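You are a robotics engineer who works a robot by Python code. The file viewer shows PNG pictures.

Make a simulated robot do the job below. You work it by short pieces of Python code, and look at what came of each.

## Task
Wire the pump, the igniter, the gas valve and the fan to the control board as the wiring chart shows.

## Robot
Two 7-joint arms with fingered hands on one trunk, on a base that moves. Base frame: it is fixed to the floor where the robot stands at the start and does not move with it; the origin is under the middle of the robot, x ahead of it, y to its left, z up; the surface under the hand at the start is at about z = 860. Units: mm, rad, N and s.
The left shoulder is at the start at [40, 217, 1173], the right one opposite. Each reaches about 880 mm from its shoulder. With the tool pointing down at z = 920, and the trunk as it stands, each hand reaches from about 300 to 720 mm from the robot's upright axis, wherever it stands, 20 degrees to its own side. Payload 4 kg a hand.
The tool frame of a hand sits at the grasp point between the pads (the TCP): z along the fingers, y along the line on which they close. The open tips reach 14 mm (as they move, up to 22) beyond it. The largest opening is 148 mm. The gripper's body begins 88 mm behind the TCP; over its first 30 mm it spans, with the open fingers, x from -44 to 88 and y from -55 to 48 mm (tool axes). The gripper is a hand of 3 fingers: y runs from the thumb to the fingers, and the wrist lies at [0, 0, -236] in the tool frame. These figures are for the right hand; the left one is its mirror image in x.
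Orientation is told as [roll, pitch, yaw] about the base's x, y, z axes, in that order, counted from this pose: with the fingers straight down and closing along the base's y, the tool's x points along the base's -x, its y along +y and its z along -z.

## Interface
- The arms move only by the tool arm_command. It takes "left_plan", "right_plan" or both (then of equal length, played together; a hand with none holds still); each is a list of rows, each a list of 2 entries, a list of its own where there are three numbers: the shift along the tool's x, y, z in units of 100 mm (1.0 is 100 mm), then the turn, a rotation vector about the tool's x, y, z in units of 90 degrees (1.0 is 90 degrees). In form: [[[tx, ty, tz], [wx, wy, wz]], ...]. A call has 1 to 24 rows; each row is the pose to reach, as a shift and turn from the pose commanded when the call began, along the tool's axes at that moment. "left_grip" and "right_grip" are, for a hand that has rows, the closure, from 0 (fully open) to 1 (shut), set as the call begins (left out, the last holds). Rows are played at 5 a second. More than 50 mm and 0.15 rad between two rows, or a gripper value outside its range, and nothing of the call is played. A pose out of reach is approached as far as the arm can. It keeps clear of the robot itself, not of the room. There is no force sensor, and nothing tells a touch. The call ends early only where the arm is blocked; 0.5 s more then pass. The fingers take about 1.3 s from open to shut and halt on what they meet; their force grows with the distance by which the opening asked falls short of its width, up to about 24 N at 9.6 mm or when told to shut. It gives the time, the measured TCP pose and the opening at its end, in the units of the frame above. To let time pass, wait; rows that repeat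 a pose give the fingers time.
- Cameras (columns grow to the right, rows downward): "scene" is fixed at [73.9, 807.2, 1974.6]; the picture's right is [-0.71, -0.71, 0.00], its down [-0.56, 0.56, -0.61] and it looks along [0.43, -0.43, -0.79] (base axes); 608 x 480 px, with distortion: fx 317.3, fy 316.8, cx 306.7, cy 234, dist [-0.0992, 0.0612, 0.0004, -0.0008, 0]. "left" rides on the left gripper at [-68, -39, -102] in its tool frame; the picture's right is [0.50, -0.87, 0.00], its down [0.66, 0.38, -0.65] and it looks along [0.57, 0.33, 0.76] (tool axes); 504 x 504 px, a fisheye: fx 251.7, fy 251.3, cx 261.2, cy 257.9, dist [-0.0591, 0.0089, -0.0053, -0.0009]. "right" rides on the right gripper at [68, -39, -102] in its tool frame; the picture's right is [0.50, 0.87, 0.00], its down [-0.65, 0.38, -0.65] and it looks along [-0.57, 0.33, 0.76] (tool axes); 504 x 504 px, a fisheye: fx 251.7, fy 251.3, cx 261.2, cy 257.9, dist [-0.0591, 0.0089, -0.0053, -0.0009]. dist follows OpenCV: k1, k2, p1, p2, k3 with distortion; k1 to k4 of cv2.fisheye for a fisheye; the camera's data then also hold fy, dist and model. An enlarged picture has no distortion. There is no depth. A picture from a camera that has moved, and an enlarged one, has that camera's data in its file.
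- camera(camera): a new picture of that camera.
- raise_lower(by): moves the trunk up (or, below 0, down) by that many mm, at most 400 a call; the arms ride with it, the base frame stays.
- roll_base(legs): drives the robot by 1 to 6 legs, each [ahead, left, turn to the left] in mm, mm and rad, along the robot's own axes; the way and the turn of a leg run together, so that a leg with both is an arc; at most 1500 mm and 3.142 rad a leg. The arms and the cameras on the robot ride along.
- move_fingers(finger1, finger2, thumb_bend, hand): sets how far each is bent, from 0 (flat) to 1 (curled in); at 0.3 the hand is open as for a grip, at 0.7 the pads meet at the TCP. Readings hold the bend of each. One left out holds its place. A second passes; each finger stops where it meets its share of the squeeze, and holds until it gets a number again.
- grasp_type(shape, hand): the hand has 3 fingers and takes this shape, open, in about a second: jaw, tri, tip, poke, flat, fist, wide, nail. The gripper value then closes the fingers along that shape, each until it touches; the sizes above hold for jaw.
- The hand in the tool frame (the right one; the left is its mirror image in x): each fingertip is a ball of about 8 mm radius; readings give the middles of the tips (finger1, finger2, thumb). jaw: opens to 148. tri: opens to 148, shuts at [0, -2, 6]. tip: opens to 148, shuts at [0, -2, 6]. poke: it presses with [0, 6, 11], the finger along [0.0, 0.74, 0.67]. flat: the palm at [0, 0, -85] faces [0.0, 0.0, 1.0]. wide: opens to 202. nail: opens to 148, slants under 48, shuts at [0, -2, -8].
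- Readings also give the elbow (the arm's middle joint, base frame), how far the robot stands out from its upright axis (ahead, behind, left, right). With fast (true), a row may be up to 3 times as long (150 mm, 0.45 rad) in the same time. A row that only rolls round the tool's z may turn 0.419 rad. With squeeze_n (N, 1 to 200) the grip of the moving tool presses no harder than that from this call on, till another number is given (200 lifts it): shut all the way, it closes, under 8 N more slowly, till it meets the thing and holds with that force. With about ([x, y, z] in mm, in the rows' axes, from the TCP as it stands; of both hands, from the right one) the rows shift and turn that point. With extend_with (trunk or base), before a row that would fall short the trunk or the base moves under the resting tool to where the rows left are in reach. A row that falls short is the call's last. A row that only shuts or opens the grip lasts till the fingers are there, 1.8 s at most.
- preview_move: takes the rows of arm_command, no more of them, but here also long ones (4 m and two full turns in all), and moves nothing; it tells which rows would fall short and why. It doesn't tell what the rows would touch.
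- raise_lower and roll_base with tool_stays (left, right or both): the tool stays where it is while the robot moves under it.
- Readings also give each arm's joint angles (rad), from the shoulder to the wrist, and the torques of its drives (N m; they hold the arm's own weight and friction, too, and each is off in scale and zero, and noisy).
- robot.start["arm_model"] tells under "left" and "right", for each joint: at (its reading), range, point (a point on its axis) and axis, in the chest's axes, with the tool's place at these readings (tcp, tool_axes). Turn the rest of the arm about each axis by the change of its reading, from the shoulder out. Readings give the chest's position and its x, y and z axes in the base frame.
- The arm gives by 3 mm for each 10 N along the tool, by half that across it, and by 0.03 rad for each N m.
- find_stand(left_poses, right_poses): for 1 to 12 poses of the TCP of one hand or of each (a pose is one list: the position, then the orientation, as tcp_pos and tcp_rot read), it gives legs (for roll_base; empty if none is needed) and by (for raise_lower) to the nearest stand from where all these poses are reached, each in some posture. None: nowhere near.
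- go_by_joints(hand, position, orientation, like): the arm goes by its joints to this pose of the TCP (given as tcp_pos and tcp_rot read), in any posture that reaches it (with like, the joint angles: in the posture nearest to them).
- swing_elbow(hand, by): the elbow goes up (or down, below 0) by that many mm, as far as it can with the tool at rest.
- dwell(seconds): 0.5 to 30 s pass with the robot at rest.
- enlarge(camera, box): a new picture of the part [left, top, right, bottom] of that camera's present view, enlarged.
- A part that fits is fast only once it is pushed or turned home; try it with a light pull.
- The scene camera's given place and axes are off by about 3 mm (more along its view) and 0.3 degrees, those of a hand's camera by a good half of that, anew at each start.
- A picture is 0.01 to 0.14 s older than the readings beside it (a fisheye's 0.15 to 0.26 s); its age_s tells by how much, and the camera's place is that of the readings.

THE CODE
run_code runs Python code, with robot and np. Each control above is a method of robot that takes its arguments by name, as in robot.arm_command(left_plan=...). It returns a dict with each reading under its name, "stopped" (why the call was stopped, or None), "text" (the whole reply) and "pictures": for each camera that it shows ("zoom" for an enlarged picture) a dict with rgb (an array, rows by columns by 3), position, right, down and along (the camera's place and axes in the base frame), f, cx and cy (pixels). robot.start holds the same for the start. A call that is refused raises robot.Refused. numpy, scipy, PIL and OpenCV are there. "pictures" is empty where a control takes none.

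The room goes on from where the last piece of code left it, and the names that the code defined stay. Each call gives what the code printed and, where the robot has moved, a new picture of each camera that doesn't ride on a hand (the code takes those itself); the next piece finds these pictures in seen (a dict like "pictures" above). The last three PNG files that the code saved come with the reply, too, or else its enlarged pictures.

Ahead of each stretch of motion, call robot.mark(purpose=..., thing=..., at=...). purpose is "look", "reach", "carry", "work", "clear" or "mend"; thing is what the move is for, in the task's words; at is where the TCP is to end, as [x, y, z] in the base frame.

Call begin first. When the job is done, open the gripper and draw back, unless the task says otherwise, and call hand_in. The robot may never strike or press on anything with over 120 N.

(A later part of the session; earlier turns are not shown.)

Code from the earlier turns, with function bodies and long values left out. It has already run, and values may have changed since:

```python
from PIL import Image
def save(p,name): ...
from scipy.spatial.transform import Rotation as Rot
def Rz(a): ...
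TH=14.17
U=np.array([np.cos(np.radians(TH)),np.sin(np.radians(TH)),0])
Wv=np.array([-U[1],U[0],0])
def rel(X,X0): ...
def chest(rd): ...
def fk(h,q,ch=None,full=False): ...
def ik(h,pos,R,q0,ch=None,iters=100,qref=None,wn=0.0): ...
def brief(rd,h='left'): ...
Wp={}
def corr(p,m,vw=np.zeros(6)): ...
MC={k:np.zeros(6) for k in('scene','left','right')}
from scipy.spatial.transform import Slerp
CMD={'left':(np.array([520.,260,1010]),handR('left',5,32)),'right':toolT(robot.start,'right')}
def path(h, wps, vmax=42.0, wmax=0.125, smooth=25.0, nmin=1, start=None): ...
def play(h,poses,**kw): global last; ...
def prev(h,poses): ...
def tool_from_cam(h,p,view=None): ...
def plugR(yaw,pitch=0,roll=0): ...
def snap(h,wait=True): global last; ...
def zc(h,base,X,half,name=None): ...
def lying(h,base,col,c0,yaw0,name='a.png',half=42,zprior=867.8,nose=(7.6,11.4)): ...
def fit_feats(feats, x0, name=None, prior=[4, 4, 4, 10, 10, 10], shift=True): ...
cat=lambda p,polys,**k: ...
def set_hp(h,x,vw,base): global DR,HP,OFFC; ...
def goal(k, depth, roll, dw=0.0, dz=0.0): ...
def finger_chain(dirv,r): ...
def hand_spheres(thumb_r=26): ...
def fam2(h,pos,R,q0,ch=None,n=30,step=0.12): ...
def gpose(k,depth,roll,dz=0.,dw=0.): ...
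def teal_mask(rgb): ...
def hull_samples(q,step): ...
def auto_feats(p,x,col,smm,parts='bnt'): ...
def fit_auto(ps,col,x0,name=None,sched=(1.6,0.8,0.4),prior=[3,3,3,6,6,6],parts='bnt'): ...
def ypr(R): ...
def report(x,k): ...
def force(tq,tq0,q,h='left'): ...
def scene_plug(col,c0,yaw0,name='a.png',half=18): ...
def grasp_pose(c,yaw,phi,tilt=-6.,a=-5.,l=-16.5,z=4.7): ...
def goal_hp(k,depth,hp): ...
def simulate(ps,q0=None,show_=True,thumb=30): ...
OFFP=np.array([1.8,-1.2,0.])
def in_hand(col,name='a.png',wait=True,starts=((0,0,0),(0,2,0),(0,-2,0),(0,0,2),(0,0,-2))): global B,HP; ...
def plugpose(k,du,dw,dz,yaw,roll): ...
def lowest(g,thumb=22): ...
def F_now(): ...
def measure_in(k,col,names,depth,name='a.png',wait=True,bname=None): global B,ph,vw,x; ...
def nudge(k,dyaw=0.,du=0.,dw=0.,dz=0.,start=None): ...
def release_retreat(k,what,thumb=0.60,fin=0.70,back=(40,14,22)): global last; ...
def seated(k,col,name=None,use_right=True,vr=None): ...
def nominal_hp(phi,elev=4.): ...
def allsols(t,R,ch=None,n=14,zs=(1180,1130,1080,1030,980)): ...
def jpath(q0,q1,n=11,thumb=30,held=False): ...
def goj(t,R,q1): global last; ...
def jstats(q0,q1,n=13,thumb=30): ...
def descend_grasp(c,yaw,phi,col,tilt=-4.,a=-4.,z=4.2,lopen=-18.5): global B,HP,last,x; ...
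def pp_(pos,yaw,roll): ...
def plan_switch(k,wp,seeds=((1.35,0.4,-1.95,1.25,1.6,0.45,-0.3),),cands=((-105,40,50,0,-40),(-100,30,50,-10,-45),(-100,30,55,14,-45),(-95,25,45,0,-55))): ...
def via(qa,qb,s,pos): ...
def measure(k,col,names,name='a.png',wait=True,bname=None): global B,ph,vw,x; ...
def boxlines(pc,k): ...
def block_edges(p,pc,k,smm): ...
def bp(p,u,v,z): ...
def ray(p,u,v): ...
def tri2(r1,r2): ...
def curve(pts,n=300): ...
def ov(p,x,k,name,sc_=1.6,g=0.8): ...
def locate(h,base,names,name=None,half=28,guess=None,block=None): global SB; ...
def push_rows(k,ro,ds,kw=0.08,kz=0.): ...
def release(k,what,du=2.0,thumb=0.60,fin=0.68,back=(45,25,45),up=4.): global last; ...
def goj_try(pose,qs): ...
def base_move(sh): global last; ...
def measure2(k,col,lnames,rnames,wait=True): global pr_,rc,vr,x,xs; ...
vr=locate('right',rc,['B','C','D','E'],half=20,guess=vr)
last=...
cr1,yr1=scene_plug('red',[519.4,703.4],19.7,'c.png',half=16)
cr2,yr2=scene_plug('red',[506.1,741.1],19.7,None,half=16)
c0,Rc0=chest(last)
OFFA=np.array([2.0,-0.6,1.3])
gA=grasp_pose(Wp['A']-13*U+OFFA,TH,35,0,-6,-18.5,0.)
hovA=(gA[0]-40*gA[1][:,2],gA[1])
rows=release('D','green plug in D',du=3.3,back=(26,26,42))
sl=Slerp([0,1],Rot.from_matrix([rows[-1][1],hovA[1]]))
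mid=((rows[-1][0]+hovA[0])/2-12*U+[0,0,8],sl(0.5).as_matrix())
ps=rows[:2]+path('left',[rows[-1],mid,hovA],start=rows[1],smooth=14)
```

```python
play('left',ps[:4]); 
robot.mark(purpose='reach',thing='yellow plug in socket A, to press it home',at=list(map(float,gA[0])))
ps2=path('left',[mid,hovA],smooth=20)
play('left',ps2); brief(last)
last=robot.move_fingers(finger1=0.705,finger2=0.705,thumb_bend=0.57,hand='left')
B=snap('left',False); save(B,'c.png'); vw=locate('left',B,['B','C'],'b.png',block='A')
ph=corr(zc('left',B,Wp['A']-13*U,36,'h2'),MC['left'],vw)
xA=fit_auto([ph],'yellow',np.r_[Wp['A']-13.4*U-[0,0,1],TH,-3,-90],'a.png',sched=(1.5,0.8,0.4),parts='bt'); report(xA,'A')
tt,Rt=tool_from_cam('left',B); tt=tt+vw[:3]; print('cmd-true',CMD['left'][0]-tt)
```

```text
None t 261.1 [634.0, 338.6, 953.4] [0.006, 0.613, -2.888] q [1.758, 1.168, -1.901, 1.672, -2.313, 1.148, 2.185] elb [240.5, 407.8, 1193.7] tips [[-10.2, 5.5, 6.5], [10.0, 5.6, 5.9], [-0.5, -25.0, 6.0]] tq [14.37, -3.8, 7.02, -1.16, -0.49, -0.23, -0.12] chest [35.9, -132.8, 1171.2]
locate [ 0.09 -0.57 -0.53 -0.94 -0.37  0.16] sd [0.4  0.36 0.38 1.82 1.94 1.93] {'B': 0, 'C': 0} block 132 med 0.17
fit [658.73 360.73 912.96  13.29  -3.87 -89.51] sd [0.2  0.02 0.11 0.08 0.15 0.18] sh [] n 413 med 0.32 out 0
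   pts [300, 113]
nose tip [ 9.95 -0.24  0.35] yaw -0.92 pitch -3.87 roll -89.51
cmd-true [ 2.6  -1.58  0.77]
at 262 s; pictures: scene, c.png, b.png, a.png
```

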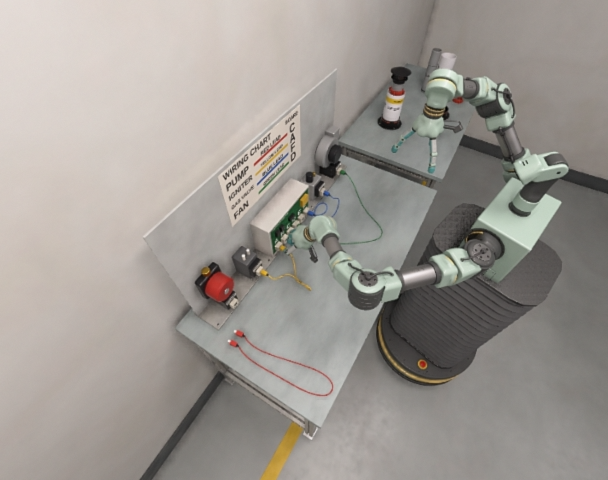

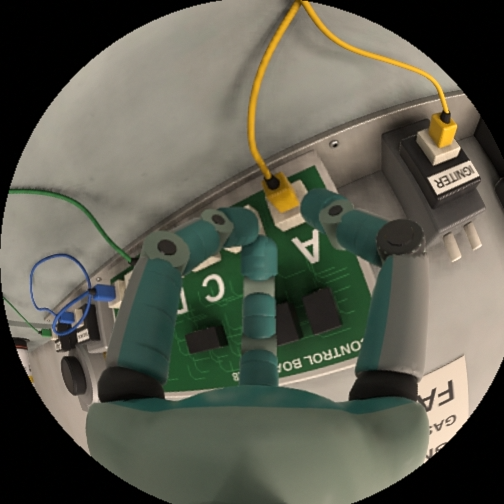

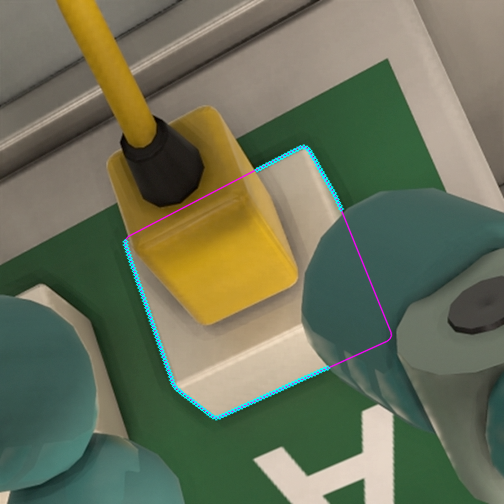

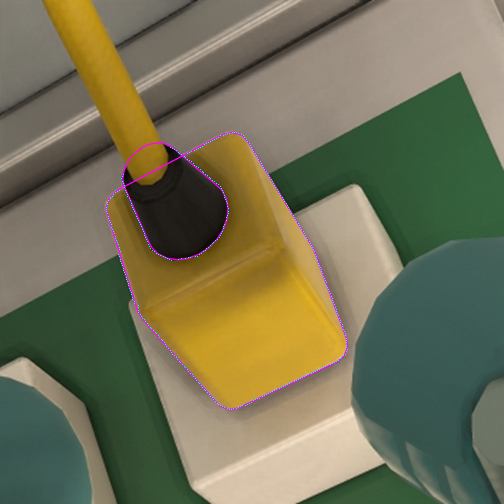

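```python
OFFC=CMD['left'][0]-tt; cA_=xA[:3]+OFFC
G=lambda l,d,dz=0.:(lambda g:(g[0]-d*g[1][:,2],g[1]))(grasp_pose(cA_,TH,35,0,-5.5,l,0.6+dz))
ps=path('left',[G(-18,16),G(-17.5,3),G(-14,0),G(-11.5,0)],vmax=14,smooth=2); simulate(ps,thumb=34)
play('left',ps[:-1],squeeze_n=200); tq0=np.array(last['left_joint torques']); play('left',ps[-1:]); brief(last)
last=robot.move_fingers(finger1=0.72,finger2=0.72,thumb_bend=0.8,hand='left'); brief(last); print(F_now())
t,R=CMD['left']; HP=(R.T@(cA_-t),R.T@plugR(TH,0,-90))
robot.mark(purpose='work',thing='press the yellow plug home in A',at=list(map(float,nudge('A',0,6,0,1.2)[0])))
play('left',[nudge('A',0,2,0,0.7),nudge('A',0,4,0,1.1),nudge('A',0,5.8,0,1.3)]); brief(last); print(F_now())
B=snap('left'); vw=locate('left',B,['B'],'b.png',block='A')
ph=corr(zc('left',B,Wp['A']-13*U,46,'h2'),MC['left'],vw)
x=fit_auto([ph],'yellow',np.r_[Wp['A']-13*U,TH,-1,-90],'a.png',sched=(2,1,0.5,0.3),parts='bt'); report(x,'A'); print(F_now())
```

```text
[636. 338. 949.] [ 1.74  1.15 -1.9   1.64 -2.3   1.13  2.18] 0.0 elb [ 248.  403. 1191.] low 929.0 front -18.0
[642. 340. 940.] [ 1.71  1.13 -1.9   1.61 -2.29  1.1   2.18] 0.0 elb [ 253.  400. 1188.] low 920.0 front -12.0
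[649. 342. 929.] [ 1.68  1.11 -1.9   1.56 -2.28  1.06  2.19] 0.0 elb [ 260.  397. 1183.] low 909.0 front -5.0
[655. 345. 921.] [ 1.66  1.1  -1.9   1.53 -2.27  1.03  2.18] 0.0 elb [ 265.  394. 1179.] low 901.0 front 1.0
[655. 350. 919.] [ 1.66  1.1  -1.9   1.52 -2.26  1.02  2.17] 0.0 elb [ 264.  395. 1178.] low 899.0 front 2.0
None t 264.2 [655.0, 348.6, 918.7] [0.008, 0.612, -2.888] q [1.656, 1.114, -1.881, 1.539, -2.278, 1.035, 2.178] elb [258.2, 394.1, 1178.7] tips [[-7.4, 4.4, 6.4], [6.8, 4.3, 5.9], [-0.1, -34.1, 6.1]] tq [15.48, -0.68, 7.29, -1.37, -0.57, -0.08, -0.18] chest [35.9, -133.1, 1171.2]
None t 265.5 [654.7, 349.8, 919.7] [0.003, 0.613, -2.886] q [1.658, 1.114, -1.881, 1.539, -2.281, 1.04, 2.18] elb [256.5, 395.0, 1177.0] tips [[-4.7, 7.2, 5.1], [6.5, 6.0, 5.0], [0.6, -20.5, 6.3]] tq [15.98, -3.83, 7.67, 0.06, -0.16, -0.66, -0.11] chest [35.9, -132.3, 1171.2]
[-1.44 -2.21  1.33]
None t 266.4 [655.6, 350.9, 919.5] [0.006, 0.607, -2.883] q [1.656, 1.105, -1.88, 1.52, -2.264, 1.04, 2.164] elb [262.0, 395.4, 1179.9] tips [[-5.5, 5.4, 5.5], [5.5, 4.8, 5.2], [-0.5, -20.4, 7.4]] tq [17.93, -4.44, 9.87, -2.39, -1.35, -2.11, -0.26] chest [35.6, -133.8, 1170.3]
[ 9.4  -1.78  1.  ]
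locate [-2.75 -0.18 -0.34  1.2  -0.09 -0.48] sd [0.6  0.34 0.34 1.48 1.96 1.95] {'B': 48} block 47 med 0.13
fit [658.3  360.8  914.04  12.55  -0.82 -91.78] sd [0.29 0.05 0.12 0.22 0.15 0.36] sh [] n 185 med 0.23 out 0
   pts [98, 87]
nose tip [ 9.59 -0.36  0.21] yaw -1.66 pitch -0.82 roll -91.78
[ 9.47 -1.69  1.48]
at 267 s; pictures: scene, b.png, a.png
```

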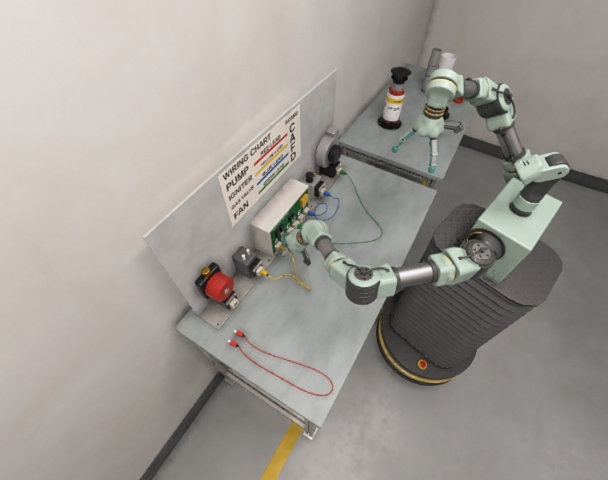

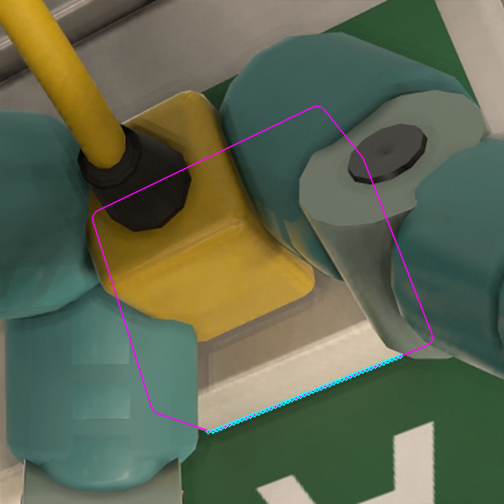

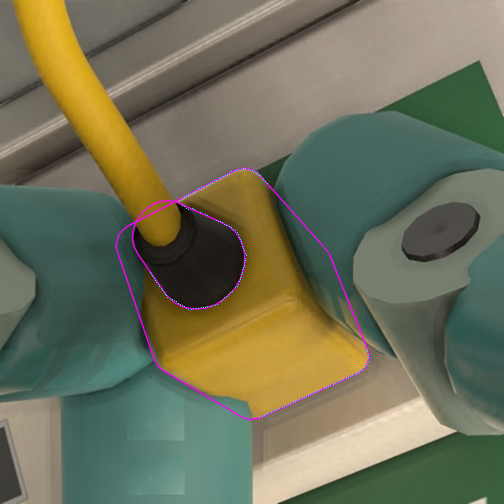

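```python
play('left',[nudge('A',0,1.8,-0.3,0),nudge('A',0,3.5,-0.6,0)]); brief(last); print(F_now())
B=snap('left'); vw=locate('left',B,['B'],'b.png',block='A')
ph=corr(zc('left',B,Wp['A']-13*U,46,'h2'),MC['left'],vw)
x=fit_auto([ph],'yellow',np.r_[Wp['A']-13*U,TH,-1,-90],'a.png',sched=(2,1,0.5,0.3),parts='bt'); report(x,'A'); print(F_now()); brief(last)
```

```text
None t 267.5 [655.6, 350.9, 918.5] [0.0, 0.603, -2.886] q [1.655, 1.098, -1.88, 1.506, -2.255, 1.042, 2.152] elb [263.6, 391.7, 1175.7] tips [[-5.5, 5.4, 5.5], [5.5, 4.8, 5.2], [-0.5, -20.4, 7.4]] tq [19.2, -4.84, 10.45, -3.52, -2.03, -2.94, -0.32] chest [34.0, -133.5, 1170.5]
[15.94 -1.52  0.01]
locate [-2.28  0.5  -0.52  0.91 -0.06 -0.35] sd [0.6  0.34 0.34 1.49 1.96 1.95] {'B': 48} block 47 med 0.14
fit [658.49 360.75 914.22  13.23  -0.5  -91.6 ] sd [0.29 0.05 0.12 0.22 0.15 0.36] sh [] n 188 med 0.21 out 0
   pts [100, 88]
nose tip [ 9.77 -0.19  0.27] yaw -0.98 pitch -0.5 roll -91.6
[16.81 -1.35 -0.41]
None t 268.0 [655.8, 350.9, 918.5] [0.002, 0.6, -2.885] q [1.655, 1.096, -1.88, 1.504, -2.253, 1.044, 2.15] elb [263.6, 391.7, 1175.7] tips [[-5.5, 5.4, 5.5], [5.5, 4.8, 5.2], [-0.5, -20.4, 7.4]] tq [19.56, -5.02, 10.1, -3.46, -2.16, -3.0, -0.28] chest [33.8, -133.6, 1170.5]
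at 268 s; pictures: scene, b.png, a.png
```

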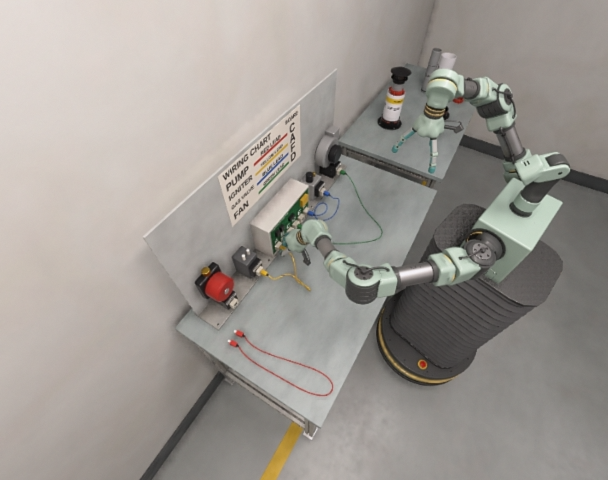

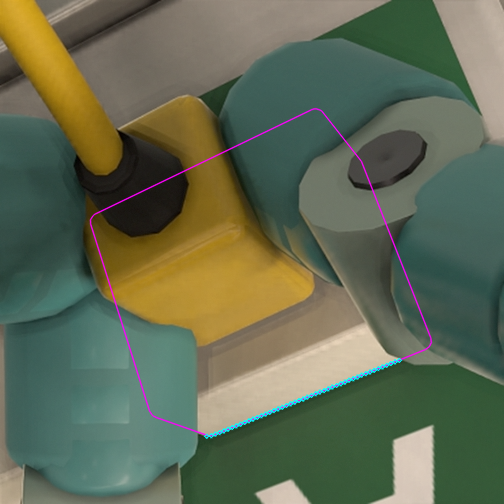

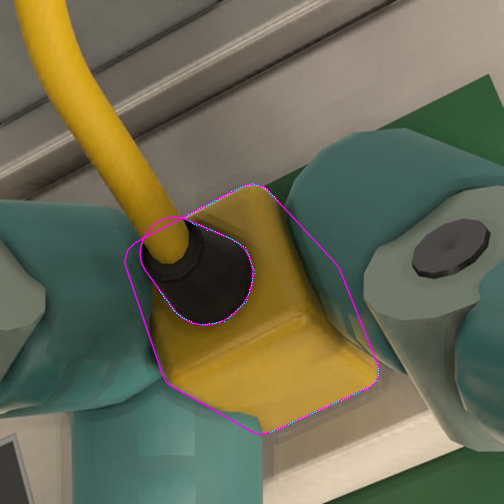

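```python
c0,Rc0=chest(last); hp=(np.array([2.3,-6.,12.2]),nominal_hp(30)[1])
for s in (360,380,400,450):
    ch2=(c0+s*Wv-4*U,Rc0)
    print(s,'PUMP',*ik('left',*goal_hp('PUMP',20,hp),np.array([1.0,1.04,-1.35,0.92,-0.13,1.15,0.74]),ch2)[:2],'C',*ik('left',*goal_hp('C',20,hp),np.array([1.3,0.5,-1.9,1.2,1.3,0.5,-0.1]),ch2)[:2])
    print('    r1',ik('left',*grasp_pose(cr1,yr1,30,-4),np.array([1.7,0.94,-2.0,1.72,-2.45,1.2,2.55]),ch2)[0])
print(rel(cr1,Wp['A']),rel(cr2,Wp['A']),rel(Wp['PUMP'],Wp['A']))
```

```text
360 PUMP [ 1.04  0.87 -1.41  0.48 -0.27  1.47  0.69] 7.565515764448475e-06 C [ 1.34  0.46 -1.99  1.05  1.13  0.61  0.11] 2.5797233776799824e-07
    r1 [ 1.7   1.09 -2.05  1.64 -2.38  1.13  2.38]
380 PUMP [ 1.03  0.9  -1.4   0.62 -0.22  1.33  0.73] 1.0696838321554992e-05 C [ 1.33  0.41 -1.98  1.02  1.16  0.59  0.1 ] 2.628446710180817e-07
    r1 [ 1.69  1.05 -2.05  1.66 -2.4   1.15  2.42]
400 PUMP [ 1.02  0.92 -1.38  0.73 -0.18  1.22  0.75] 9.757946284757158e-07 C [ 1.33  0.37 -1.98  0.99  1.18  0.58  0.1 ] 4.384287744288115e-07
    r1 [ 1.69  1.02 -2.05  1.67 -2.42  1.18  2.46]
450 PUMP [ 1.01  0.92 -1.37  0.9  -0.11  1.01  0.79] 4.6286929384808654e-07 C [ 1.32  0.24 -1.98  0.86  1.21  0.55  0.12] 1.1086556481886547e-05
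    r1 [ 1.68  0.91 -2.04  1.68 -2.46  1.25  2.55]
[-64.14 366.82 -46.48] [-67.78 406.51 -46.48] [ -0.01 295.3   -0.03]
at 268 s; pictures: none, as the robot has not moved
```

```python
t0,R0n=nudge('A',0,-8.2,0.3,-0.2)
up=(Wp['A']-72*U-14*Wv+[0,0,66]+OFFC,R0n)
robot.mark(purpose='clear',thing='yellow plug in A',at=list(map(float,up[0])))
play('left',[nudge('A',0,-4.5,0.2,-0.1),(t0,R0n)]); print(F_now())
last=robot.move_fingers(finger1=0.69,finger2=0.69,thumb_bend=0.57,hand='left'); brief(last)
ps=[(t0-3*Wv-2*R0n[:,2],R0n)]; ps+=path('left',[(t0-4.5*Wv-30*R0n[:,2],R0n),up],start=ps[0],vmax=30,smooth=8); simulate(ps,thumb=34)
play('left',ps); brief(last)
rc=robot.camera(camera='right')['pictures']['right']; vr=locate('right',rc,['B','C','E'],half=20,guess=vr)
Image.fromarray(np.vstack([seated('D','green',vr=vr),seated('A','yellow',vr=vr)])).save('c.png')
```

```text
[ 0.25 -1.97  2.07]
None t 270.2 [656.1, 348.8, 920.0] [0.0, 0.613, -2.893] q [1.656, 1.112, -1.876, 1.536, -2.276, 1.042, 2.166] elb [256.6, 394.7, 1176.7] tips [[-7.4, 5.5, 6.0], [7.6, 5.8, 6.2], [0.1, -35.0, 5.7]] tq [14.64, -1.32, 6.85, -1.99, -0.49, -0.17, -0.13] chest [36.5, -133.4, 1170.6]
[655. 346. 922.] [ 1.65  1.1  -1.88  1.52 -2.27  1.04  2.17] 0.0 elb [ 264.  394. 1177.] low 902.0 front 2.0
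[648. 344. 932.] [ 1.68  1.12 -1.88  1.57 -2.28  1.08  2.17] 0.0 elb [ 258.  398. 1182.] low 913.0 front -5.0
[633. 339. 953.] [ 1.74  1.16 -1.88  1.65 -2.31  1.15  2.17] 0.0 elb [ 245.  405. 1190.] low 933.0 front -21.0
[616. 334. 972.] [ 1.79  1.2  -1.89  1.74 -2.33  1.22  2.16] 0.0 elb [ 231.  411. 1196.] low 952.0 front -39.0
[608. 331. 981.] [ 1.82  1.22 -1.88  1.77 -2.34  1.25  2.16] 0.0 elb [ 224.  414. 1199.] low 961.0 front -48.0
None t 271.8 [608.1, 332.3, 978.4] [0.0, 0.615, -2.893] q [1.833, 1.222, -1.901, 1.789, -2.342, 1.253, 2.171] elb [221.1, 415.2, 1200.3] tips [[-8.0, 3.5, 5.6], [8.3, 5.2, 5.7], [-1.1, -34.0, 6.2]] tq [13.59, -4.18, 7.59, -0.67, -0.36, -0.29, -0.2] chest [37.4, -132.9, 1171.3]
locate [-2.44 -0.45 -1.89  2.02 -1.02  1.32] sd [1.13 0.86 1.02 1.32 1.65 1.18] {'B': 48, 'C': 48, 'E': 48} block 0 med 0.26
D depth,yaw,pitch,w,z [ 9.78  0.88 -0.86  0.25 -0.05] sd [0.1  0.49 0.83 0.12 0.16]
A depth,yaw,pitch,w,z [ 9.97 -0.59  0.32  0.03  0.12] sd [0.07 0.37 0.54 0.09 0.13]
at 272 s; pictures: scene, c.png
```

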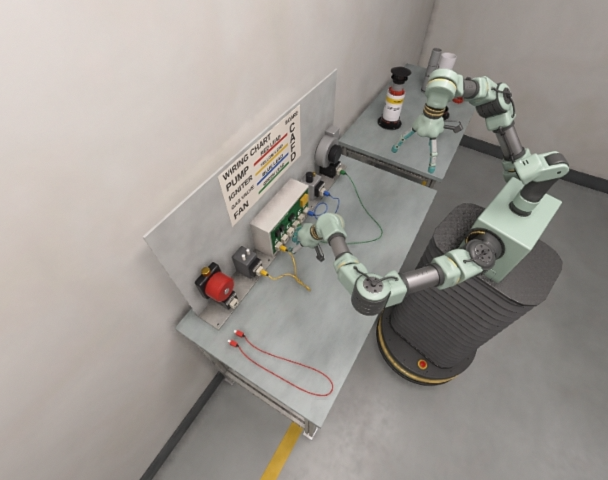

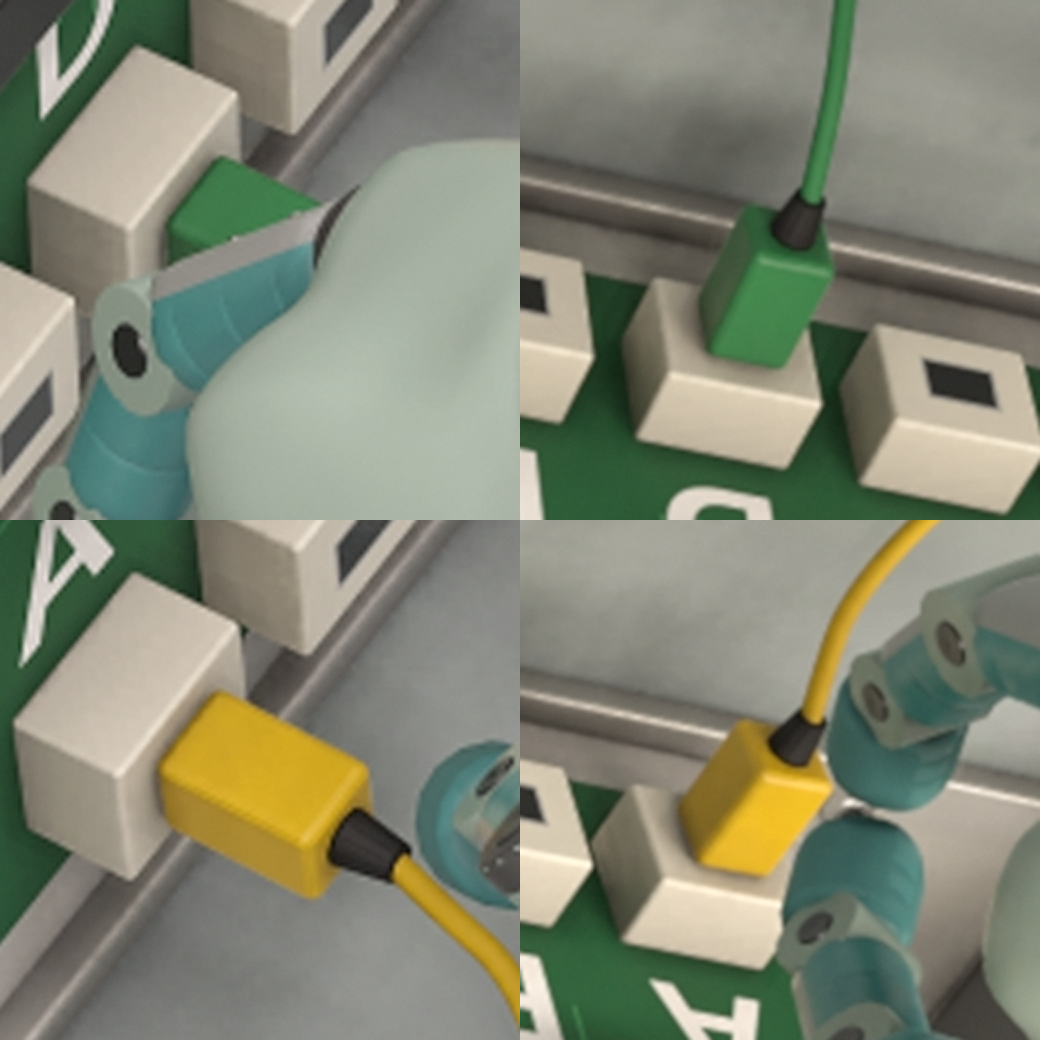

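```python
robot.mark(purpose='reach',thing='first plug of the red lead',at=list(map(float,grasp_pose(cr1+OFFP,yr1,30,-4)[0])))
base_move(430*Wv-4*U)
if not last['stopped']:
    hov=grasp_pose(cr1+OFFP,yr1,30,-4); hov=(hov[0]+[0,0,44],hov[1])
    ps=path('left',[hov]); simulate(ps,thumb=34)
    if play('left',ps):
        brief(last)
        B=snap('left'); c,yaw=lying('left',B,'red',cr1+OFFP,yr1,nose=(8,12)); print(c,yaw,'offset',c-cr1); save(B,'b.png')
        c2,yaw2=lying('left',B,'red',cr2+(c-cr1),yr2,name='c.png',nose=(8,12)); print(((c2-c)@Rz(yaw)).round(1), last['left_fingertips'])
```

```text
None t 274.8 [498.3, 741.8, 980.8] [-0.004, 0.614, -2.895] q [1.834, 1.22, -1.901, 1.789, -2.342, 1.257, 2.171] elb [112.3, 823.3, 1199.9] tips [[-8.0, 3.5, 5.6], [8.3, 5.2, 5.7], [-1.1, -34.0, 6.2]] tq [12.42, -3.51, 7.69, -1.27, -0.35, -0.42, -0.18] chest [-72.5, 277.9, 1172.9]
base [30.1, -137.4, 0.001] -> [-78.0, 277.1, 0.002] stopped None
[508. 714. 953.] [ 1.77  1.11 -1.93  1.76 -2.4   1.3   2.3 ] 0.0 elb [ 150.  807. 1202.] low 933.0 front -49.0
[518. 687. 922.] [ 1.72  0.99 -1.95  1.71 -2.43  1.34  2.4 ] 0.0 elb [ 186.  783. 1196.] low 902.0 front -44.0
None t 275.8 [516.6, 690.9, 918.5] [-0.08, 0.528, -2.842] q [1.709, 1.007, -1.927, 1.73, -2.461, 1.358, 2.393] elb [179.2, 787.8, 1191.2] tips [[-8.0, 3.5, 5.6], [8.3, 5.2, 5.7], [-1.1, -34.0, 6.2]] tq [15.44, -3.05, 7.22, -1.15, -0.42, -0.13, -0.08] chest [-73.5, 279.2, 1171.5]
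fit [522.7  700.26 869.52  19.7    0.     0.  ] sd [0.14 0.02 0.12 0.14] n 283 inl 214 med 0.32
[523.64 700.39 868.66] 19.704245046751687 offset [ 4.5  -3.27  0.98]
fit [509.24 738.44 869.22  19.67   0.     0.  ] sd [0.13 0.08 0.14 0.12] n 271 inl 194 med 0.3
[ 0.  40.8 -0.1] [[-8.0, 3.5, 5.6], [8.3, 5.2, 5.7], [-1.1, -34.0, 6.2]]
at 276 s; pictures: scene, a.png, b.png, c.png
```

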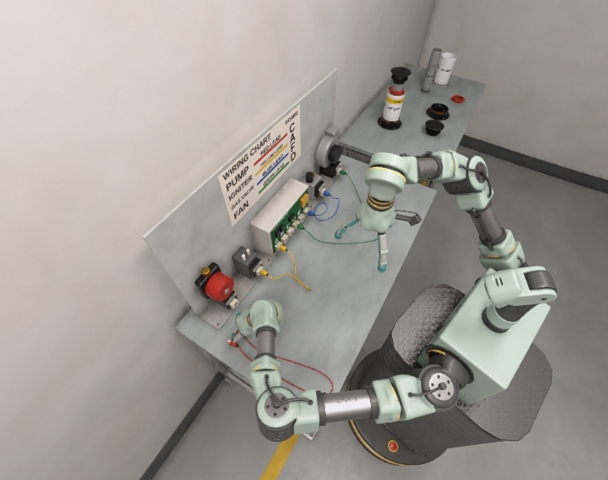

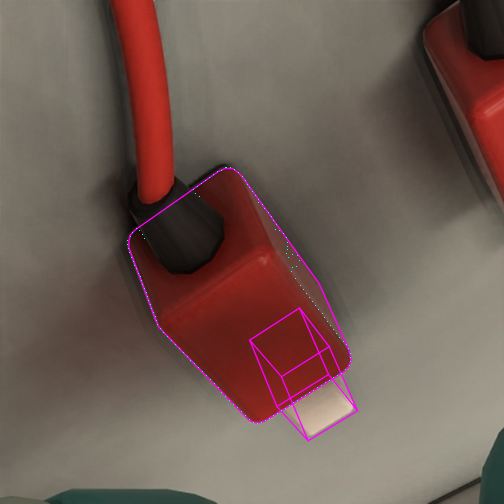

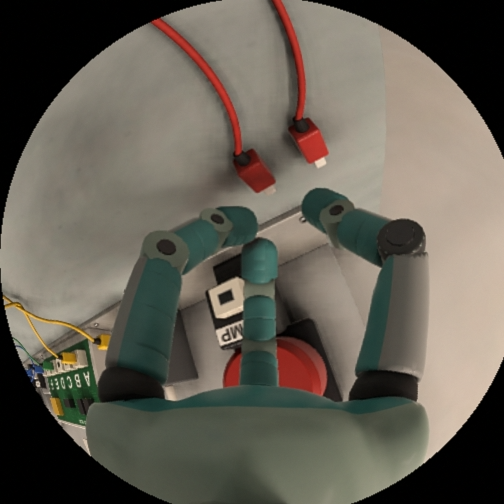

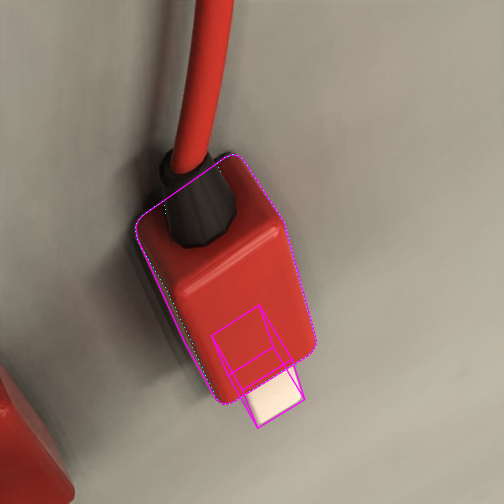

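```python
c,yaw=lying('left',B,'red',cr1+OFFP+[2,-2,0],yr1,nose=(8,12),zprior=871.1); print(c,yaw)
descend_grasp(c,yaw,30,'red',tilt=-4.,a=-4.7,z=3.2); print(CMD['left'][0],last['left_bend'])
x=in_hand('red'); print(x); HP_pick=HP; brief(last)
```

```text
fit [522.74 700.25 869.44  19.63   0.     0.  ] sd [0.14 0.02 0.12 0.13] n 295 inl 215 med 0.42
[521.83 700.14 870.27] 19.625070545518145
None t 277.7 [519.4, 688.6, 876.3] [-0.082, 0.527, -2.843] q [1.634, 0.979, -1.953, 1.695, -2.492, 1.272, 2.475] elb [191.1, 783.7, 1173.2] tips [[-6.9, 4.1, 4.7], [8.3, 5.2, 5.7], [-1.1, -34.0, 6.2]] tq [15.17, -1.85, 6.85, -0.9, -0.35, -0.25, -0.2] chest [-73.9, 278.5, 1169.2]
None t 279.1 [520.3, 687.7, 875.8] [-0.082, 0.527, -2.845] q [1.635, 0.977, -1.955, 1.695, -2.494, 1.274, 2.475] elb [191.1, 783.7, 1173.2] tips [[-5.2, 4.6, 4.7], [5.8, 3.9, 5.1], [0.0, -22.8, 8.5]] tq [15.0, -1.13, 6.32, -1.01, -0.28, -0.02, -0.16] chest [-73.6, 278.5, 1169.2]
[519.12 684.98 878.83] [0.71, 0.71, 0.64]
fit [521.87 695.53 869.8   17.51   0.52  -1.18] sd [0.29 0.06 0.16 0.17 0.14 0.43] sh [] n 190 med 0.29 out 2
   pts [73, 32, 85]
HP [ 0.5  -8.36 11.42] hand axis in plug frame [ 0.51  0.1  -0.86]
tips in plug frame [[-7.8, -13.5, 1.7], [1.8, -12.9, 7.0], [-2.4, 14.1, 3.5]]
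[521.87 695.53 869.8   17.51   0.52  -1.18]
None t 279.6 [520.2, 687.9, 875.8] [-0.082, 0.527, -2.845] q [1.635, 0.979, -1.955, 1.695, -2.494, 1.274, 2.475] elb [191.1, 783.7, 1173.2] tips [[-5.2, 4.6, 4.7], [5.8, 3.9, 5.1], [0.0, -22.8, 8.5]] tq [15.25, -0.59, 6.08, -0.75, -0.36, 0.06, -0.15] chest [-73.6, 278.5, 1169.2]
at 280 s; pictures: scene, a.png
```

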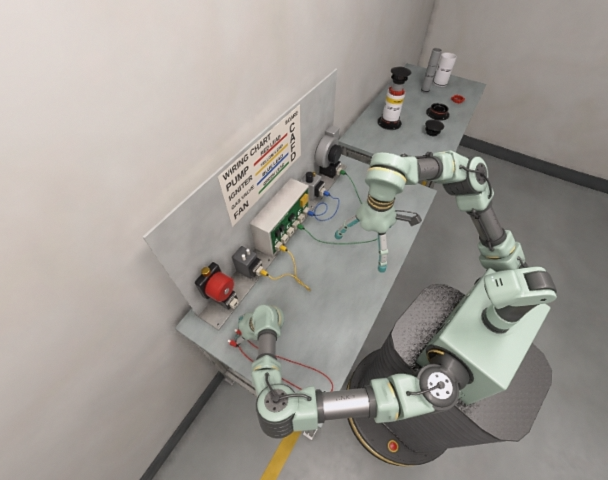

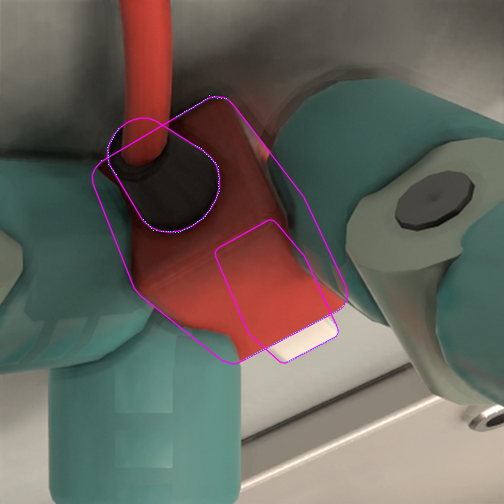

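```python
OFFC=np.array([2.7,-3.5,3.8]); DR=np.eye(3); t,R=CMD['left']
def PW(u,w,z): return np.r_[(Wp['A']+u*U+w*Wv)[:2],z]
g_pre=goal('C',-24,-89.3,0,5)
ps=path('left',[(t+[-2,0,24],R),pp_(PW(-85,310,945),TH,-12),pp_(PW(-95,120,972),TH-4,-55),pp_(PW(-85,-50,968),TH,-84),plugpose('C',-68,0,26,TH,-88),g_pre],smooth=14); print(len(ps)); simulate(ps,thumb=22); prev('left',ps)
```

```text
16
[518. 683. 895.] [ 1.67  0.98 -1.95  1.7  -2.46  1.3   2.44] 0.0 elb [ 189.  781. 1181.] low 875.0 front -45.0
[514. 666. 923.] [ 1.71  1.01 -1.92  1.76 -2.41  1.31  2.43] 0.0 elb [ 181.  787. 1190.] low 903.0 front -53.0
[510. 637. 951.] [ 1.74  1.04 -1.86  1.82 -2.33  1.28  2.44] 0.0 elb [ 172.  793. 1196.] low 932.0 front -65.0
[514. 608. 960.] [ 1.71  1.04 -1.79  1.83 -2.26  1.21  2.49] 0.0 elb [ 171.  794. 1191.] low 939.0 front -68.0
[520. 579. 965.] [ 1.66  1.03 -1.73  1.83 -2.2   1.11  2.55] 0.0 elb [ 174.  792. 1183.] low 942.0 front -70.0
[526. 550. 970.] [ 1.61  1.03 -1.68  1.83 -2.14  1.01  2.61] 0.0 elb [ 177.  790. 1174.] low 944.0 front -71.0
[531. 521. 974.] [ 1.55  1.01 -1.62  1.83 -2.1   0.91  2.67] 0.0 elb [ 181.  787. 1164.] low 947.0 front -73.0
[537. 492. 979.] [ 1.49  0.99 -1.57  1.82 -2.06  0.8   2.74] 0.0 elb [ 186.  783. 1152.] low 950.0 front -74.0
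[543. 463. 983.] [ 1.43  0.96 -1.52  1.81 -2.04  0.69  2.81] 0.0 elb [ 193.  776. 1138.] low 953.0 front -75.0
[553. 427. 983.] [ 1.35  0.9  -1.47  1.79 -2.11  0.58  2.96] 0.0 elb [ 206.  762. 1118.] low 952.0 front -74.0
[565. 389. 982.] [ 1.13  0.8  -1.2   1.76 -2.23  0.62  2.98] 0.0 elb [ 214.  736. 1061.] low 946.0 front -72.0
[577. 352. 980.] [ 0.97  0.67 -1.01  1.72 -2.33  0.62  2.98] 0.0 elb [ 220.  700. 1011.] low 938.0 front -69.0
[590. 314. 978.] [ 0.87  0.53 -0.89  1.65 -2.39  0.57  2.98] 0.0 elb [223. 659. 973.] low 930.0 front -67.0
[609. 281. 964.] [ 0.85  0.42 -0.89  1.51 -2.34  0.44  2.96] 0.0 elb [232. 622. 958.] low 913.0 front -56.0
[631. 268. 944.] [ 0.9   0.38 -1.01  1.34 -2.09  0.24  2.85] 0.0 elb [246. 606. 966.] low 891.0 front -38.0
[642. 270. 932.] [ 1.04  0.41 -1.28  1.25 -1.69  0.01  2.76] 0.0 elb [ 265.  613. 1000.] low 878.0 front -27.0
every row is in reach
left fingertips at the last pose, as now bent (base frame): [[643.0, 266.0, 933.0], [651.0, 275.0, 934.0], [648.0, 271.0, 906.0]]
at 280 s; pictures: scene
```

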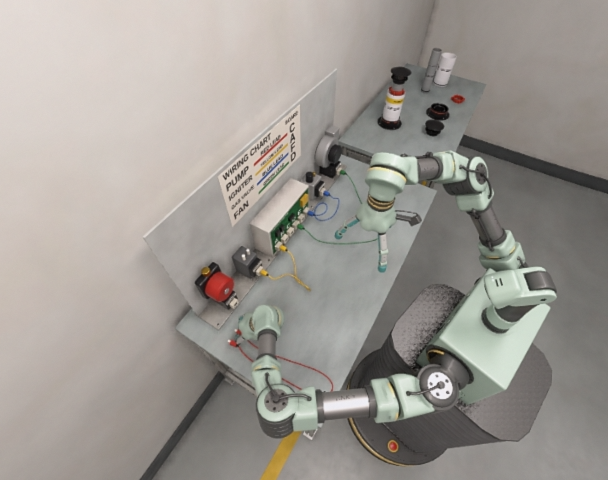

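```python
ps=path('left',[(t+[-2,0,24],R),pp_(PW(-82,335,942),TH-5,-22),pp_(PW(-90,265,966),TH-12,-62),pp_(PW(-90,110,974),TH-12,-82),pp_(PW(-85,-50,968),TH-4,-86),plugpose('C',-68,0,26,TH,-88),g_pre],smooth=14); print(len(ps)); simulate(ps,thumb=22); prev('left',ps)
```

```text
20
[518. 684. 895.] [ 1.67  0.98 -1.95  1.7  -2.45  1.3   2.44] 0.0 elb [ 188.  782. 1181.] low 876.0 front -45.0
[514. 679. 916.] [ 1.69  1.04 -1.9   1.73 -2.37  1.25  2.39] 0.0 elb [ 171.  794. 1185.] low 897.0 front -50.0
[510. 672. 932.] [ 1.69  1.1  -1.85  1.75 -2.24  1.16  2.33] 0.0 elb [ 152.  807. 1184.] low 914.0 front -57.0
[506. 664. 948.] [ 1.68  1.16 -1.8   1.75 -2.09  1.07  2.25] 0.0 elb [ 135.  817. 1182.] low 927.0 front -62.0
[506. 655. 957.] [ 1.65  1.19 -1.75  1.73 -1.93  0.99  2.17] 0.0 elb [ 125.  822. 1177.] low 933.0 front -65.0
[507. 644. 961.] [ 1.61  1.21 -1.71  1.69 -1.75  0.91  2.09] 0.0 elb [ 120.  824. 1171.] low 935.0 front -66.0
[509. 634. 965.] [ 1.55  1.22 -1.66  1.65 -1.56  0.84  1.98] 0.0 elb [ 117.  826. 1164.] low 938.0 front -67.0
[510. 623. 970.] [ 1.48  1.22 -1.6   1.61 -1.36  0.8   1.85] 0.0 elb [ 116.  826. 1155.] low 940.0 front -67.0
[512. 612. 974.] [ 1.4   1.21 -1.53  1.57 -1.15  0.78  1.7 ] 0.0 elb [ 116.  825. 1145.] low 943.0 front -68.0
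[514. 597. 978.] [ 1.32  1.2  -1.46  1.53 -0.97  0.77  1.58] 0.0 elb [ 119.  822. 1132.] low 946.0 front -67.0
[525. 557. 980.] [ 1.26  1.14 -1.42  1.55 -0.87  0.68  1.59] 0.0 elb [ 134.  813. 1119.] low 944.0 front -66.0
[535. 517. 982.] [ 1.2   1.07 -1.38  1.56 -0.79  0.6   1.6 ] 0.0 elb [ 151.  800. 1103.] low 941.0 front -65.0
[545. 477. 984.] [ 1.14  0.99 -1.32  1.56 -0.72  0.52  1.6 ] 0.0 elb [ 169.  784. 1084.] low 937.0 front -64.0
[556. 436. 984.] [ 1.12  0.92 -1.32  1.57 -0.69  0.41  1.65] 0.0 elb [ 187.  766. 1070.] low 935.0 front -64.0
[568. 396. 982.] [ 1.16  0.84 -1.39  1.59 -0.7   0.24  1.77] 0.0 elb [ 208.  746. 1069.] low 932.0 front -65.0
[579. 356. 980.] [ 1.21  0.76 -1.48  1.59 -0.68  0.08  1.88] 0.0 elb [ 231.  722. 1072.] low 930.0 front -65.0
[590. 316. 978.] [ 1.26  0.66 -1.57  1.57 -0.64 -0.08  1.96] 0.0 elb [ 255.  694. 1076.] low 927.0 front -65.0
[609. 282. 965.] [ 1.23  0.55 -1.57  1.48 -0.61 -0.18  1.98] 0.0 elb [ 271.  658. 1060.] low 912.0 front -55.0
[631. 268. 944.] [ 1.12  0.46 -1.44  1.34 -0.72 -0.11  1.96] 0.0 elb [ 272.  628. 1026.] low 891.0 front -38.0
[642. 270. 932.] [ 1.04  0.41 -1.29  1.25 -0.84 -0.    1.91] 0.0 elb [ 265.  613. 1001.] low 878.0 front -27.0
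every row is in reach
left fingertips at the last pose, as now bent (base frame): [[643.0, 266.0, 933.0], [651.0, 275.0, 934.0], [648.0, 271.0, 906.0]]
at 280 s; pictures: scene
```

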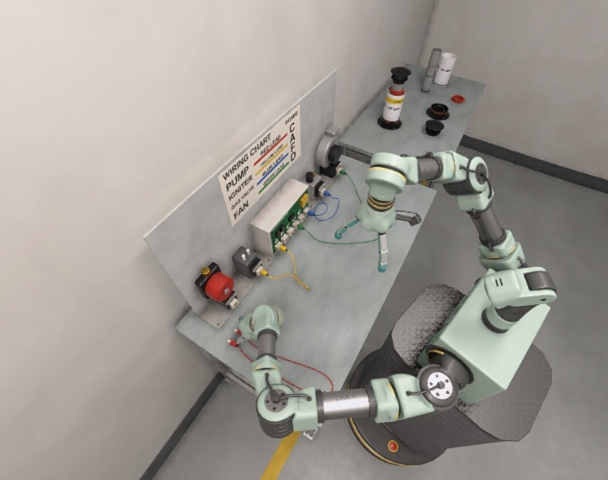

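```python
q_now=np.array(last['left_joint angles'])
g_pre=plugpose('C',-70,0,42,TH,-88)
Fm=np.array(fam2('left',*g_pre,np.array([1.4,0.5,-1.9,1.4,1.6,0.45,-0.4]),n=10,step=0.2))
for q in Fm: print(q,fk('left',q,None,True)[2][3].round())
for wmid,ro,yw in ((260,-75,-8),(220,-88,-10),(150,-90,-12)):
    psA=path('left',[(t+[-2,0,24],R),pp_(PW(-82,335,942),TH-4,-22),pp_(PW(-92,wmid,975),TH+yw,ro)],smooth=14); qm=simulate(psA,show_=False); print(len(psA),qm)
    for zel in (1075,1100,1125):
        el=np.array([fk('left',q,None,True)[2][3][2] for q in Fm]); qC=Fm[np.argmin(abs(el-zel))]; print('   ',qC,jstats(qm,qC,thumb=22))
```

```text
[ 1.74  0.24 -2.55  1.45  1.95  0.88 -0.39] [ 321.  563. 1205.]
[ 1.71  0.28 -2.47  1.45  1.95  0.82 -0.43] [ 319.  575. 1195.]
[ 1.65  0.34 -2.34  1.45  1.96  0.72 -0.49] [ 315.  594. 1177.]
[ 1.59  0.39 -2.2   1.45  1.98  0.62 -0.56] [ 310.  609. 1158.]
[ 1.52  0.43 -2.07  1.45  2.01  0.53 -0.65] [ 305.  621. 1138.]
[ 1.45  0.45 -1.95  1.45  2.07  0.44 -0.74] [ 299.  629. 1119.]
[ 1.39  0.47 -1.84  1.45  2.14  0.37 -0.85] [ 294.  634. 1102.]
[ 1.34  0.48 -1.74  1.45  2.23  0.32 -0.98] [ 289.  637. 1087.]
[ 1.29  0.49 -1.66  1.45  2.33  0.27 -1.11] [ 285.  639. 1074.]
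[ 1.25  0.49 -1.6   1.45  2.45  0.24 -1.26] [ 282.  639. 1064.]
[ 1.22  0.49 -1.54  1.45  2.57  0.22 -1.4 ] [ 279.  639. 1056.]
[ 1.2   0.49 -1.5   1.45  2.69  0.2  -1.55] [ 276.  639. 1048.]
[ 1.17  0.49 -1.46  1.45  2.82  0.19 -1.69] [ 274.  638. 1042.]
[ 1.17  0.49 -1.45  1.45  2.84  0.19 -1.72] [ 273.  638. 1041.]
13 [ 1.12  1.22 -1.3   1.53 -0.66  0.7   1.42]
    [ 1.29  0.49 -1.66  1.45  2.33  0.27 -1.11] (89, 916, -14, 407, 1073)
    [ 1.39  0.47 -1.84  1.45  2.14  0.37 -0.85] (76, 916, -28, 393, 1087)
    [ 1.45  0.45 -1.95  1.45  2.07  0.44 -0.74] (70, 916, -37, 387, 1092)
15 [ 0.92  1.11 -1.12  1.46 -0.45  0.76  1.24]
    [ 1.29  0.49 -1.66  1.45  2.33  0.27 -1.11] (85, 916, -9, 371, 1051)
    [ 1.39  0.47 -1.84  1.45  2.14  0.37 -0.85] (73, 916, -25, 355, 1057)
    [ 1.45  0.45 -1.95  1.45  2.07  0.44 -0.74] (67, 916, -35, 350, 1059)
15 [ 0.9   0.97 -1.05  1.48 -0.57  0.66  1.38]
    [ 1.29  0.49 -1.66  1.45  2.33  0.27 -1.11] (79, 916, -25, 305, 1037)
    [ 1.39  0.47 -1.84  1.45  2.14  0.37 -0.85] (71, 916, -40, 293, 1039)
    [ 1.45  0.45 -1.95  1.45  2.07  0.44 -0.74] (69, 916, -49, 291, 1040)
at 280 s; pictures: none, as the robot has not moved
```

```python
Sx=hand_spheres(22); g_pre=goal('C',-24,-89.3,0,5)
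def mk(z):
    return path('left',[(t+[-2,0,24],R),pp_(PW(-82,335,942),TH+z[0]*0.4,z[1]*0.35),pp_(PW(z[8],250,966),TH+z[0],z[1]),pp_(PW(z[8],100,z[6]),TH+z[2],z[3]),pp_(PW(z[8]*0.3-60,-45,z[7]),TH+z[4],z[5]),plugpose('C',-68,0,26,TH,-88),g_pre],smooth=14)
def ev(ps):
    q=q_now; m6=9; fr=-999; lo=999; mdq=0
    for i,(t_,R_) in enumerate(ps):
        q2,e,er=ik('left',t_,R_,q,iters=15); mdq=max(mdq,abs(q2-q).max()); q=q2; m6=min(m6,q[5])
        Wd=Sx[:,:3]@R_.T+t_
        if 2<i<len(ps)-3: fr=max(fr,((Wd-Wp['A'])@U+Sx[:,3]).max()); lo=min(lo,(Wd[:,2]-Sx[:,3]).min())
    return q,fk('left',q,None,True)[2][3][2],m6,fr,lo,mdq
rng=np.random.default_rng(0); res=[]
lo_=np.array([-30,-85,-35,-95,-25,-95,960,955,-130]); hi_=np.array([0,-35,0,-55,0,-70,990,975,-80])
import time; t_0=time.time()
for it in range(70):
    z=lo_+(hi_-lo_)*rng.random(9); p_=mk(z); q,el,m6,fr,lo,mdq=ev(p_); res.append((el,m6,fr,lo,mdq,len(p_),z,q))
    if time.time()-t_0>40: break
res.sort(key=lambda r:-(min(r[0],1080)+200*min(r[1],0.3)))
for r in res[:8]: print(np.round(r[:6],2),r[6].round(),r[7])
```

```text
[999.54   0.01 -44.48 930.77   0.77  21.  ] [ -2. -37. -34. -60.  -0. -71. 964. 974. -86.] [ 1.03  0.41 -1.28  1.25 -1.65  0.01  2.72]
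[1000.61    0.    -68.39  934.37    0.27   18.  ] [ -16.  -44.  -11.  -62.   -6.  -78.  987.  971. -121.] [ 1.04  0.41 -1.29  1.25 -1.85  0.    2.92]
[1000.64    0.    -62.25  911.87    0.33   20.  ] [ -4. -61.  -3. -64.  -2. -92. 962. 956. -87.] [ 1.04  0.41 -1.29  1.25 -1.86  0.    2.94]
[1000.69    0.    -57.02  917.82    0.48   21.  ] [ -1. -60.  -9. -58. -13. -73. 981. 961. -92.] [ 1.04  0.41 -1.29  1.25 -1.91  0.    2.98]
[1085.66   -0.45  -58.61  922.21    0.38   20.  ] [-17. -37. -18. -78.  -9. -70. 988. 964. -92.] [ 1.36  0.4  -1.92  1.25 -1.24 -0.44  2.98]
[1077.08   -0.44  -68.86  921.06    0.29   20.  ] [ -24.  -36.  -12.  -74.   -4.  -83.  974.  960. -122.] [ 1.33  0.41 -1.86  1.25 -1.27 -0.39  2.94]
[1048.53   -0.31  -63.74  921.09    0.45   17.  ] [ -0. -43.  -8. -59.  -9. -86. 976. 960. -91.] [ 1.22  0.43 -1.65  1.25 -1.38 -0.25  2.83]
[1046.22   -0.3   -67.92  919.17    0.52   20.  ] [ -15.  -41.   -2.  -81.  -11.  -87.  978.  962. -110.] [ 1.21  0.43 -1.63  1.25 -1.39 -0.24  2.82]
at 280 s; pictures: none, as the robot has not moved
```

```python
psA=path('left',[(t+[-2,0,24],R),pp_(PW(-84,335,942),TH-4,-20),pp_(PW(-112,265,975),TH-8,-66)],smooth=14); qm=simulate(psA,show_=False); print(len(psA),qm)
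g_pre=plugpose('C',-80,4,40,TH-5,-88)
Fm=np.array(fam2('left',*g_pre,np.array([1.5,0.45,-2.0,1.45,2.0,0.5,-0.6]),n=6,step=0.2)); el=np.array([fk('left',q,None,True)[2][3][2] for q in Fm])
for q,e in zip(Fm,el): print(q,round(e),jstats(qm,q,thumb=22))
qC=Fm[np.argmin(abs(el-1130))]; jpath(qm,qC,thumb=22)
simulate(path('left',[plugpose('C',-62,0,16,TH,-89),goal('C',-20,-89.3,0,3),goal('C',17,-90)],start=g_pre,smooth=8),qC,thumb=22);
```

```text
12 [ 1.27  1.28 -1.45  1.68 -0.91  0.63  1.67]
[ 1.73  0.27 -2.55  1.43  1.77  0.86 -0.26] 1202 (80, 914, -57, 403, 1126)
[ 1.71  0.29 -2.49  1.43  1.76  0.82 -0.28] 1195 (74, 914, -57, 395, 1126)
[ 1.65  0.36 -2.35  1.43  1.75  0.7  -0.31] 1177 (62, 914, -57, 382, 1125)
[ 1.59  0.41 -2.21  1.43  1.74  0.59 -0.34] 1157 (54, 914, -57, 375, 1123)
[ 1.52  0.45 -2.07  1.43  1.74  0.48 -0.38] 1137 (51, 914, -57, 372, 1119)
[ 1.44  0.48 -1.93  1.43  1.74  0.37 -0.42] 1116 (54, 914, -54, 374, 1111)
[ 1.37  0.5  -1.8   1.43  1.77  0.27 -0.48] 1095 (59, 914, -47, 378, 1095)
[ 1.3   0.51 -1.68  1.43  1.83  0.19 -0.57] 1077 (67, 914, -38, 385, 1077)
[ 1.25  0.51 -1.59  1.43  1.92  0.13 -0.69] 1065 (75, 914, -32, 392, 1065)
[ 1.22  0.51 -1.54  1.43  2.04  0.09 -0.83] 1057 (81, 914, -27, 400, 1057)
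[ 1.21  0.51 -1.51  1.43  2.18  0.07 -0.97] 1052 (87, 914, -22, 406, 1052)
[ 1.19  0.51 -1.49  1.43  2.31  0.06 -1.11] 1049 (92, 914, -19, 413, 1049)
  0.0 [491. 597. 987.] axis [ 0.58 -0.69 -0.44] dev 0 low 953.0 front -91.0 elb [  89.  835. 1135.] R 245
  0.1 [498. 546. 994.] axis [ 0.53 -0.78 -0.34] dev 15 low 953.0 front -93.0 elb [ 117.  823. 1128.] R 245
  0.2 [ 507.  502. 1004.] axis [ 0.48 -0.84 -0.24] dev 28 low 957.0 front -94.0 elb [ 143.  809. 1124.] R 245
  0.3 [ 517.  462. 1014.] axis [ 0.46 -0.88 -0.14] dev 40 low 960.0 front -91.0 elb [ 169.  792. 1121.] R 243
  0.4 [ 530.  428. 1021.] axis [ 0.46 -0.89 -0.07] dev 48 low 960.0 front -87.0 elb [ 193.  773. 1119.] R 238
  0.5 [ 545.  396. 1024.] axis [ 0.47 -0.88 -0.01] dev 51 low 959.0 front -81.0 elb [ 216.  753. 1119.] R 231
  0.6 [ 561.  367. 1023.] axis [ 0.5  -0.87  0.02] dev 50 low 956.0 front -74.0 elb [ 237.  731. 1120.] R 223
  0.7 [ 576.  340. 1016.] axis [ 0.53 -0.85  0.02] dev 44 low 950.0 front -68.0 elb [ 256.  707. 1123.] R 212
  0.8 [ 590.  314. 1004.] axis [ 0.57 -0.82 -0.01] dev 33 low 942.0 front -62.0 elb [ 274.  682. 1126.] R 198
  0.9 [602. 289. 988.] axis [ 0.61 -0.79 -0.06] dev 18 low 930.0 front -59.0 elb [ 289.  656. 1131.] R 183
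  1.0 [610. 266. 968.] axis [ 0.64 -0.76 -0.13] dev 0 low 914.0 front -57.0 elb [ 301.  629. 1137.] R 166
[619. 267. 956.] [ 1.49  0.42 -2.07  1.39  1.8   0.52 -0.45] 0.0 elb [ 304.  620. 1127.] low 902.0 front -50.0
[640. 270. 935.] [ 1.43  0.38 -2.06  1.27  1.74  0.53 -0.39] 0.0 elb [ 306.  604. 1106.] low 881.0 front -29.0
[668. 277. 929.] [ 1.4   0.33 -2.05  1.08  1.48  0.52 -0.09] 0.0 elb [ 309.  586. 1095.] low 874.0 front -1.0
[682. 280. 927.] [ 1.4   0.29 -2.1   0.97  1.37  0.56  0.06] 0.0 elb [ 312.  572. 1094.] low 873.0 front 14.0
at 280 s; pictures: none, as the robot has not moved
```

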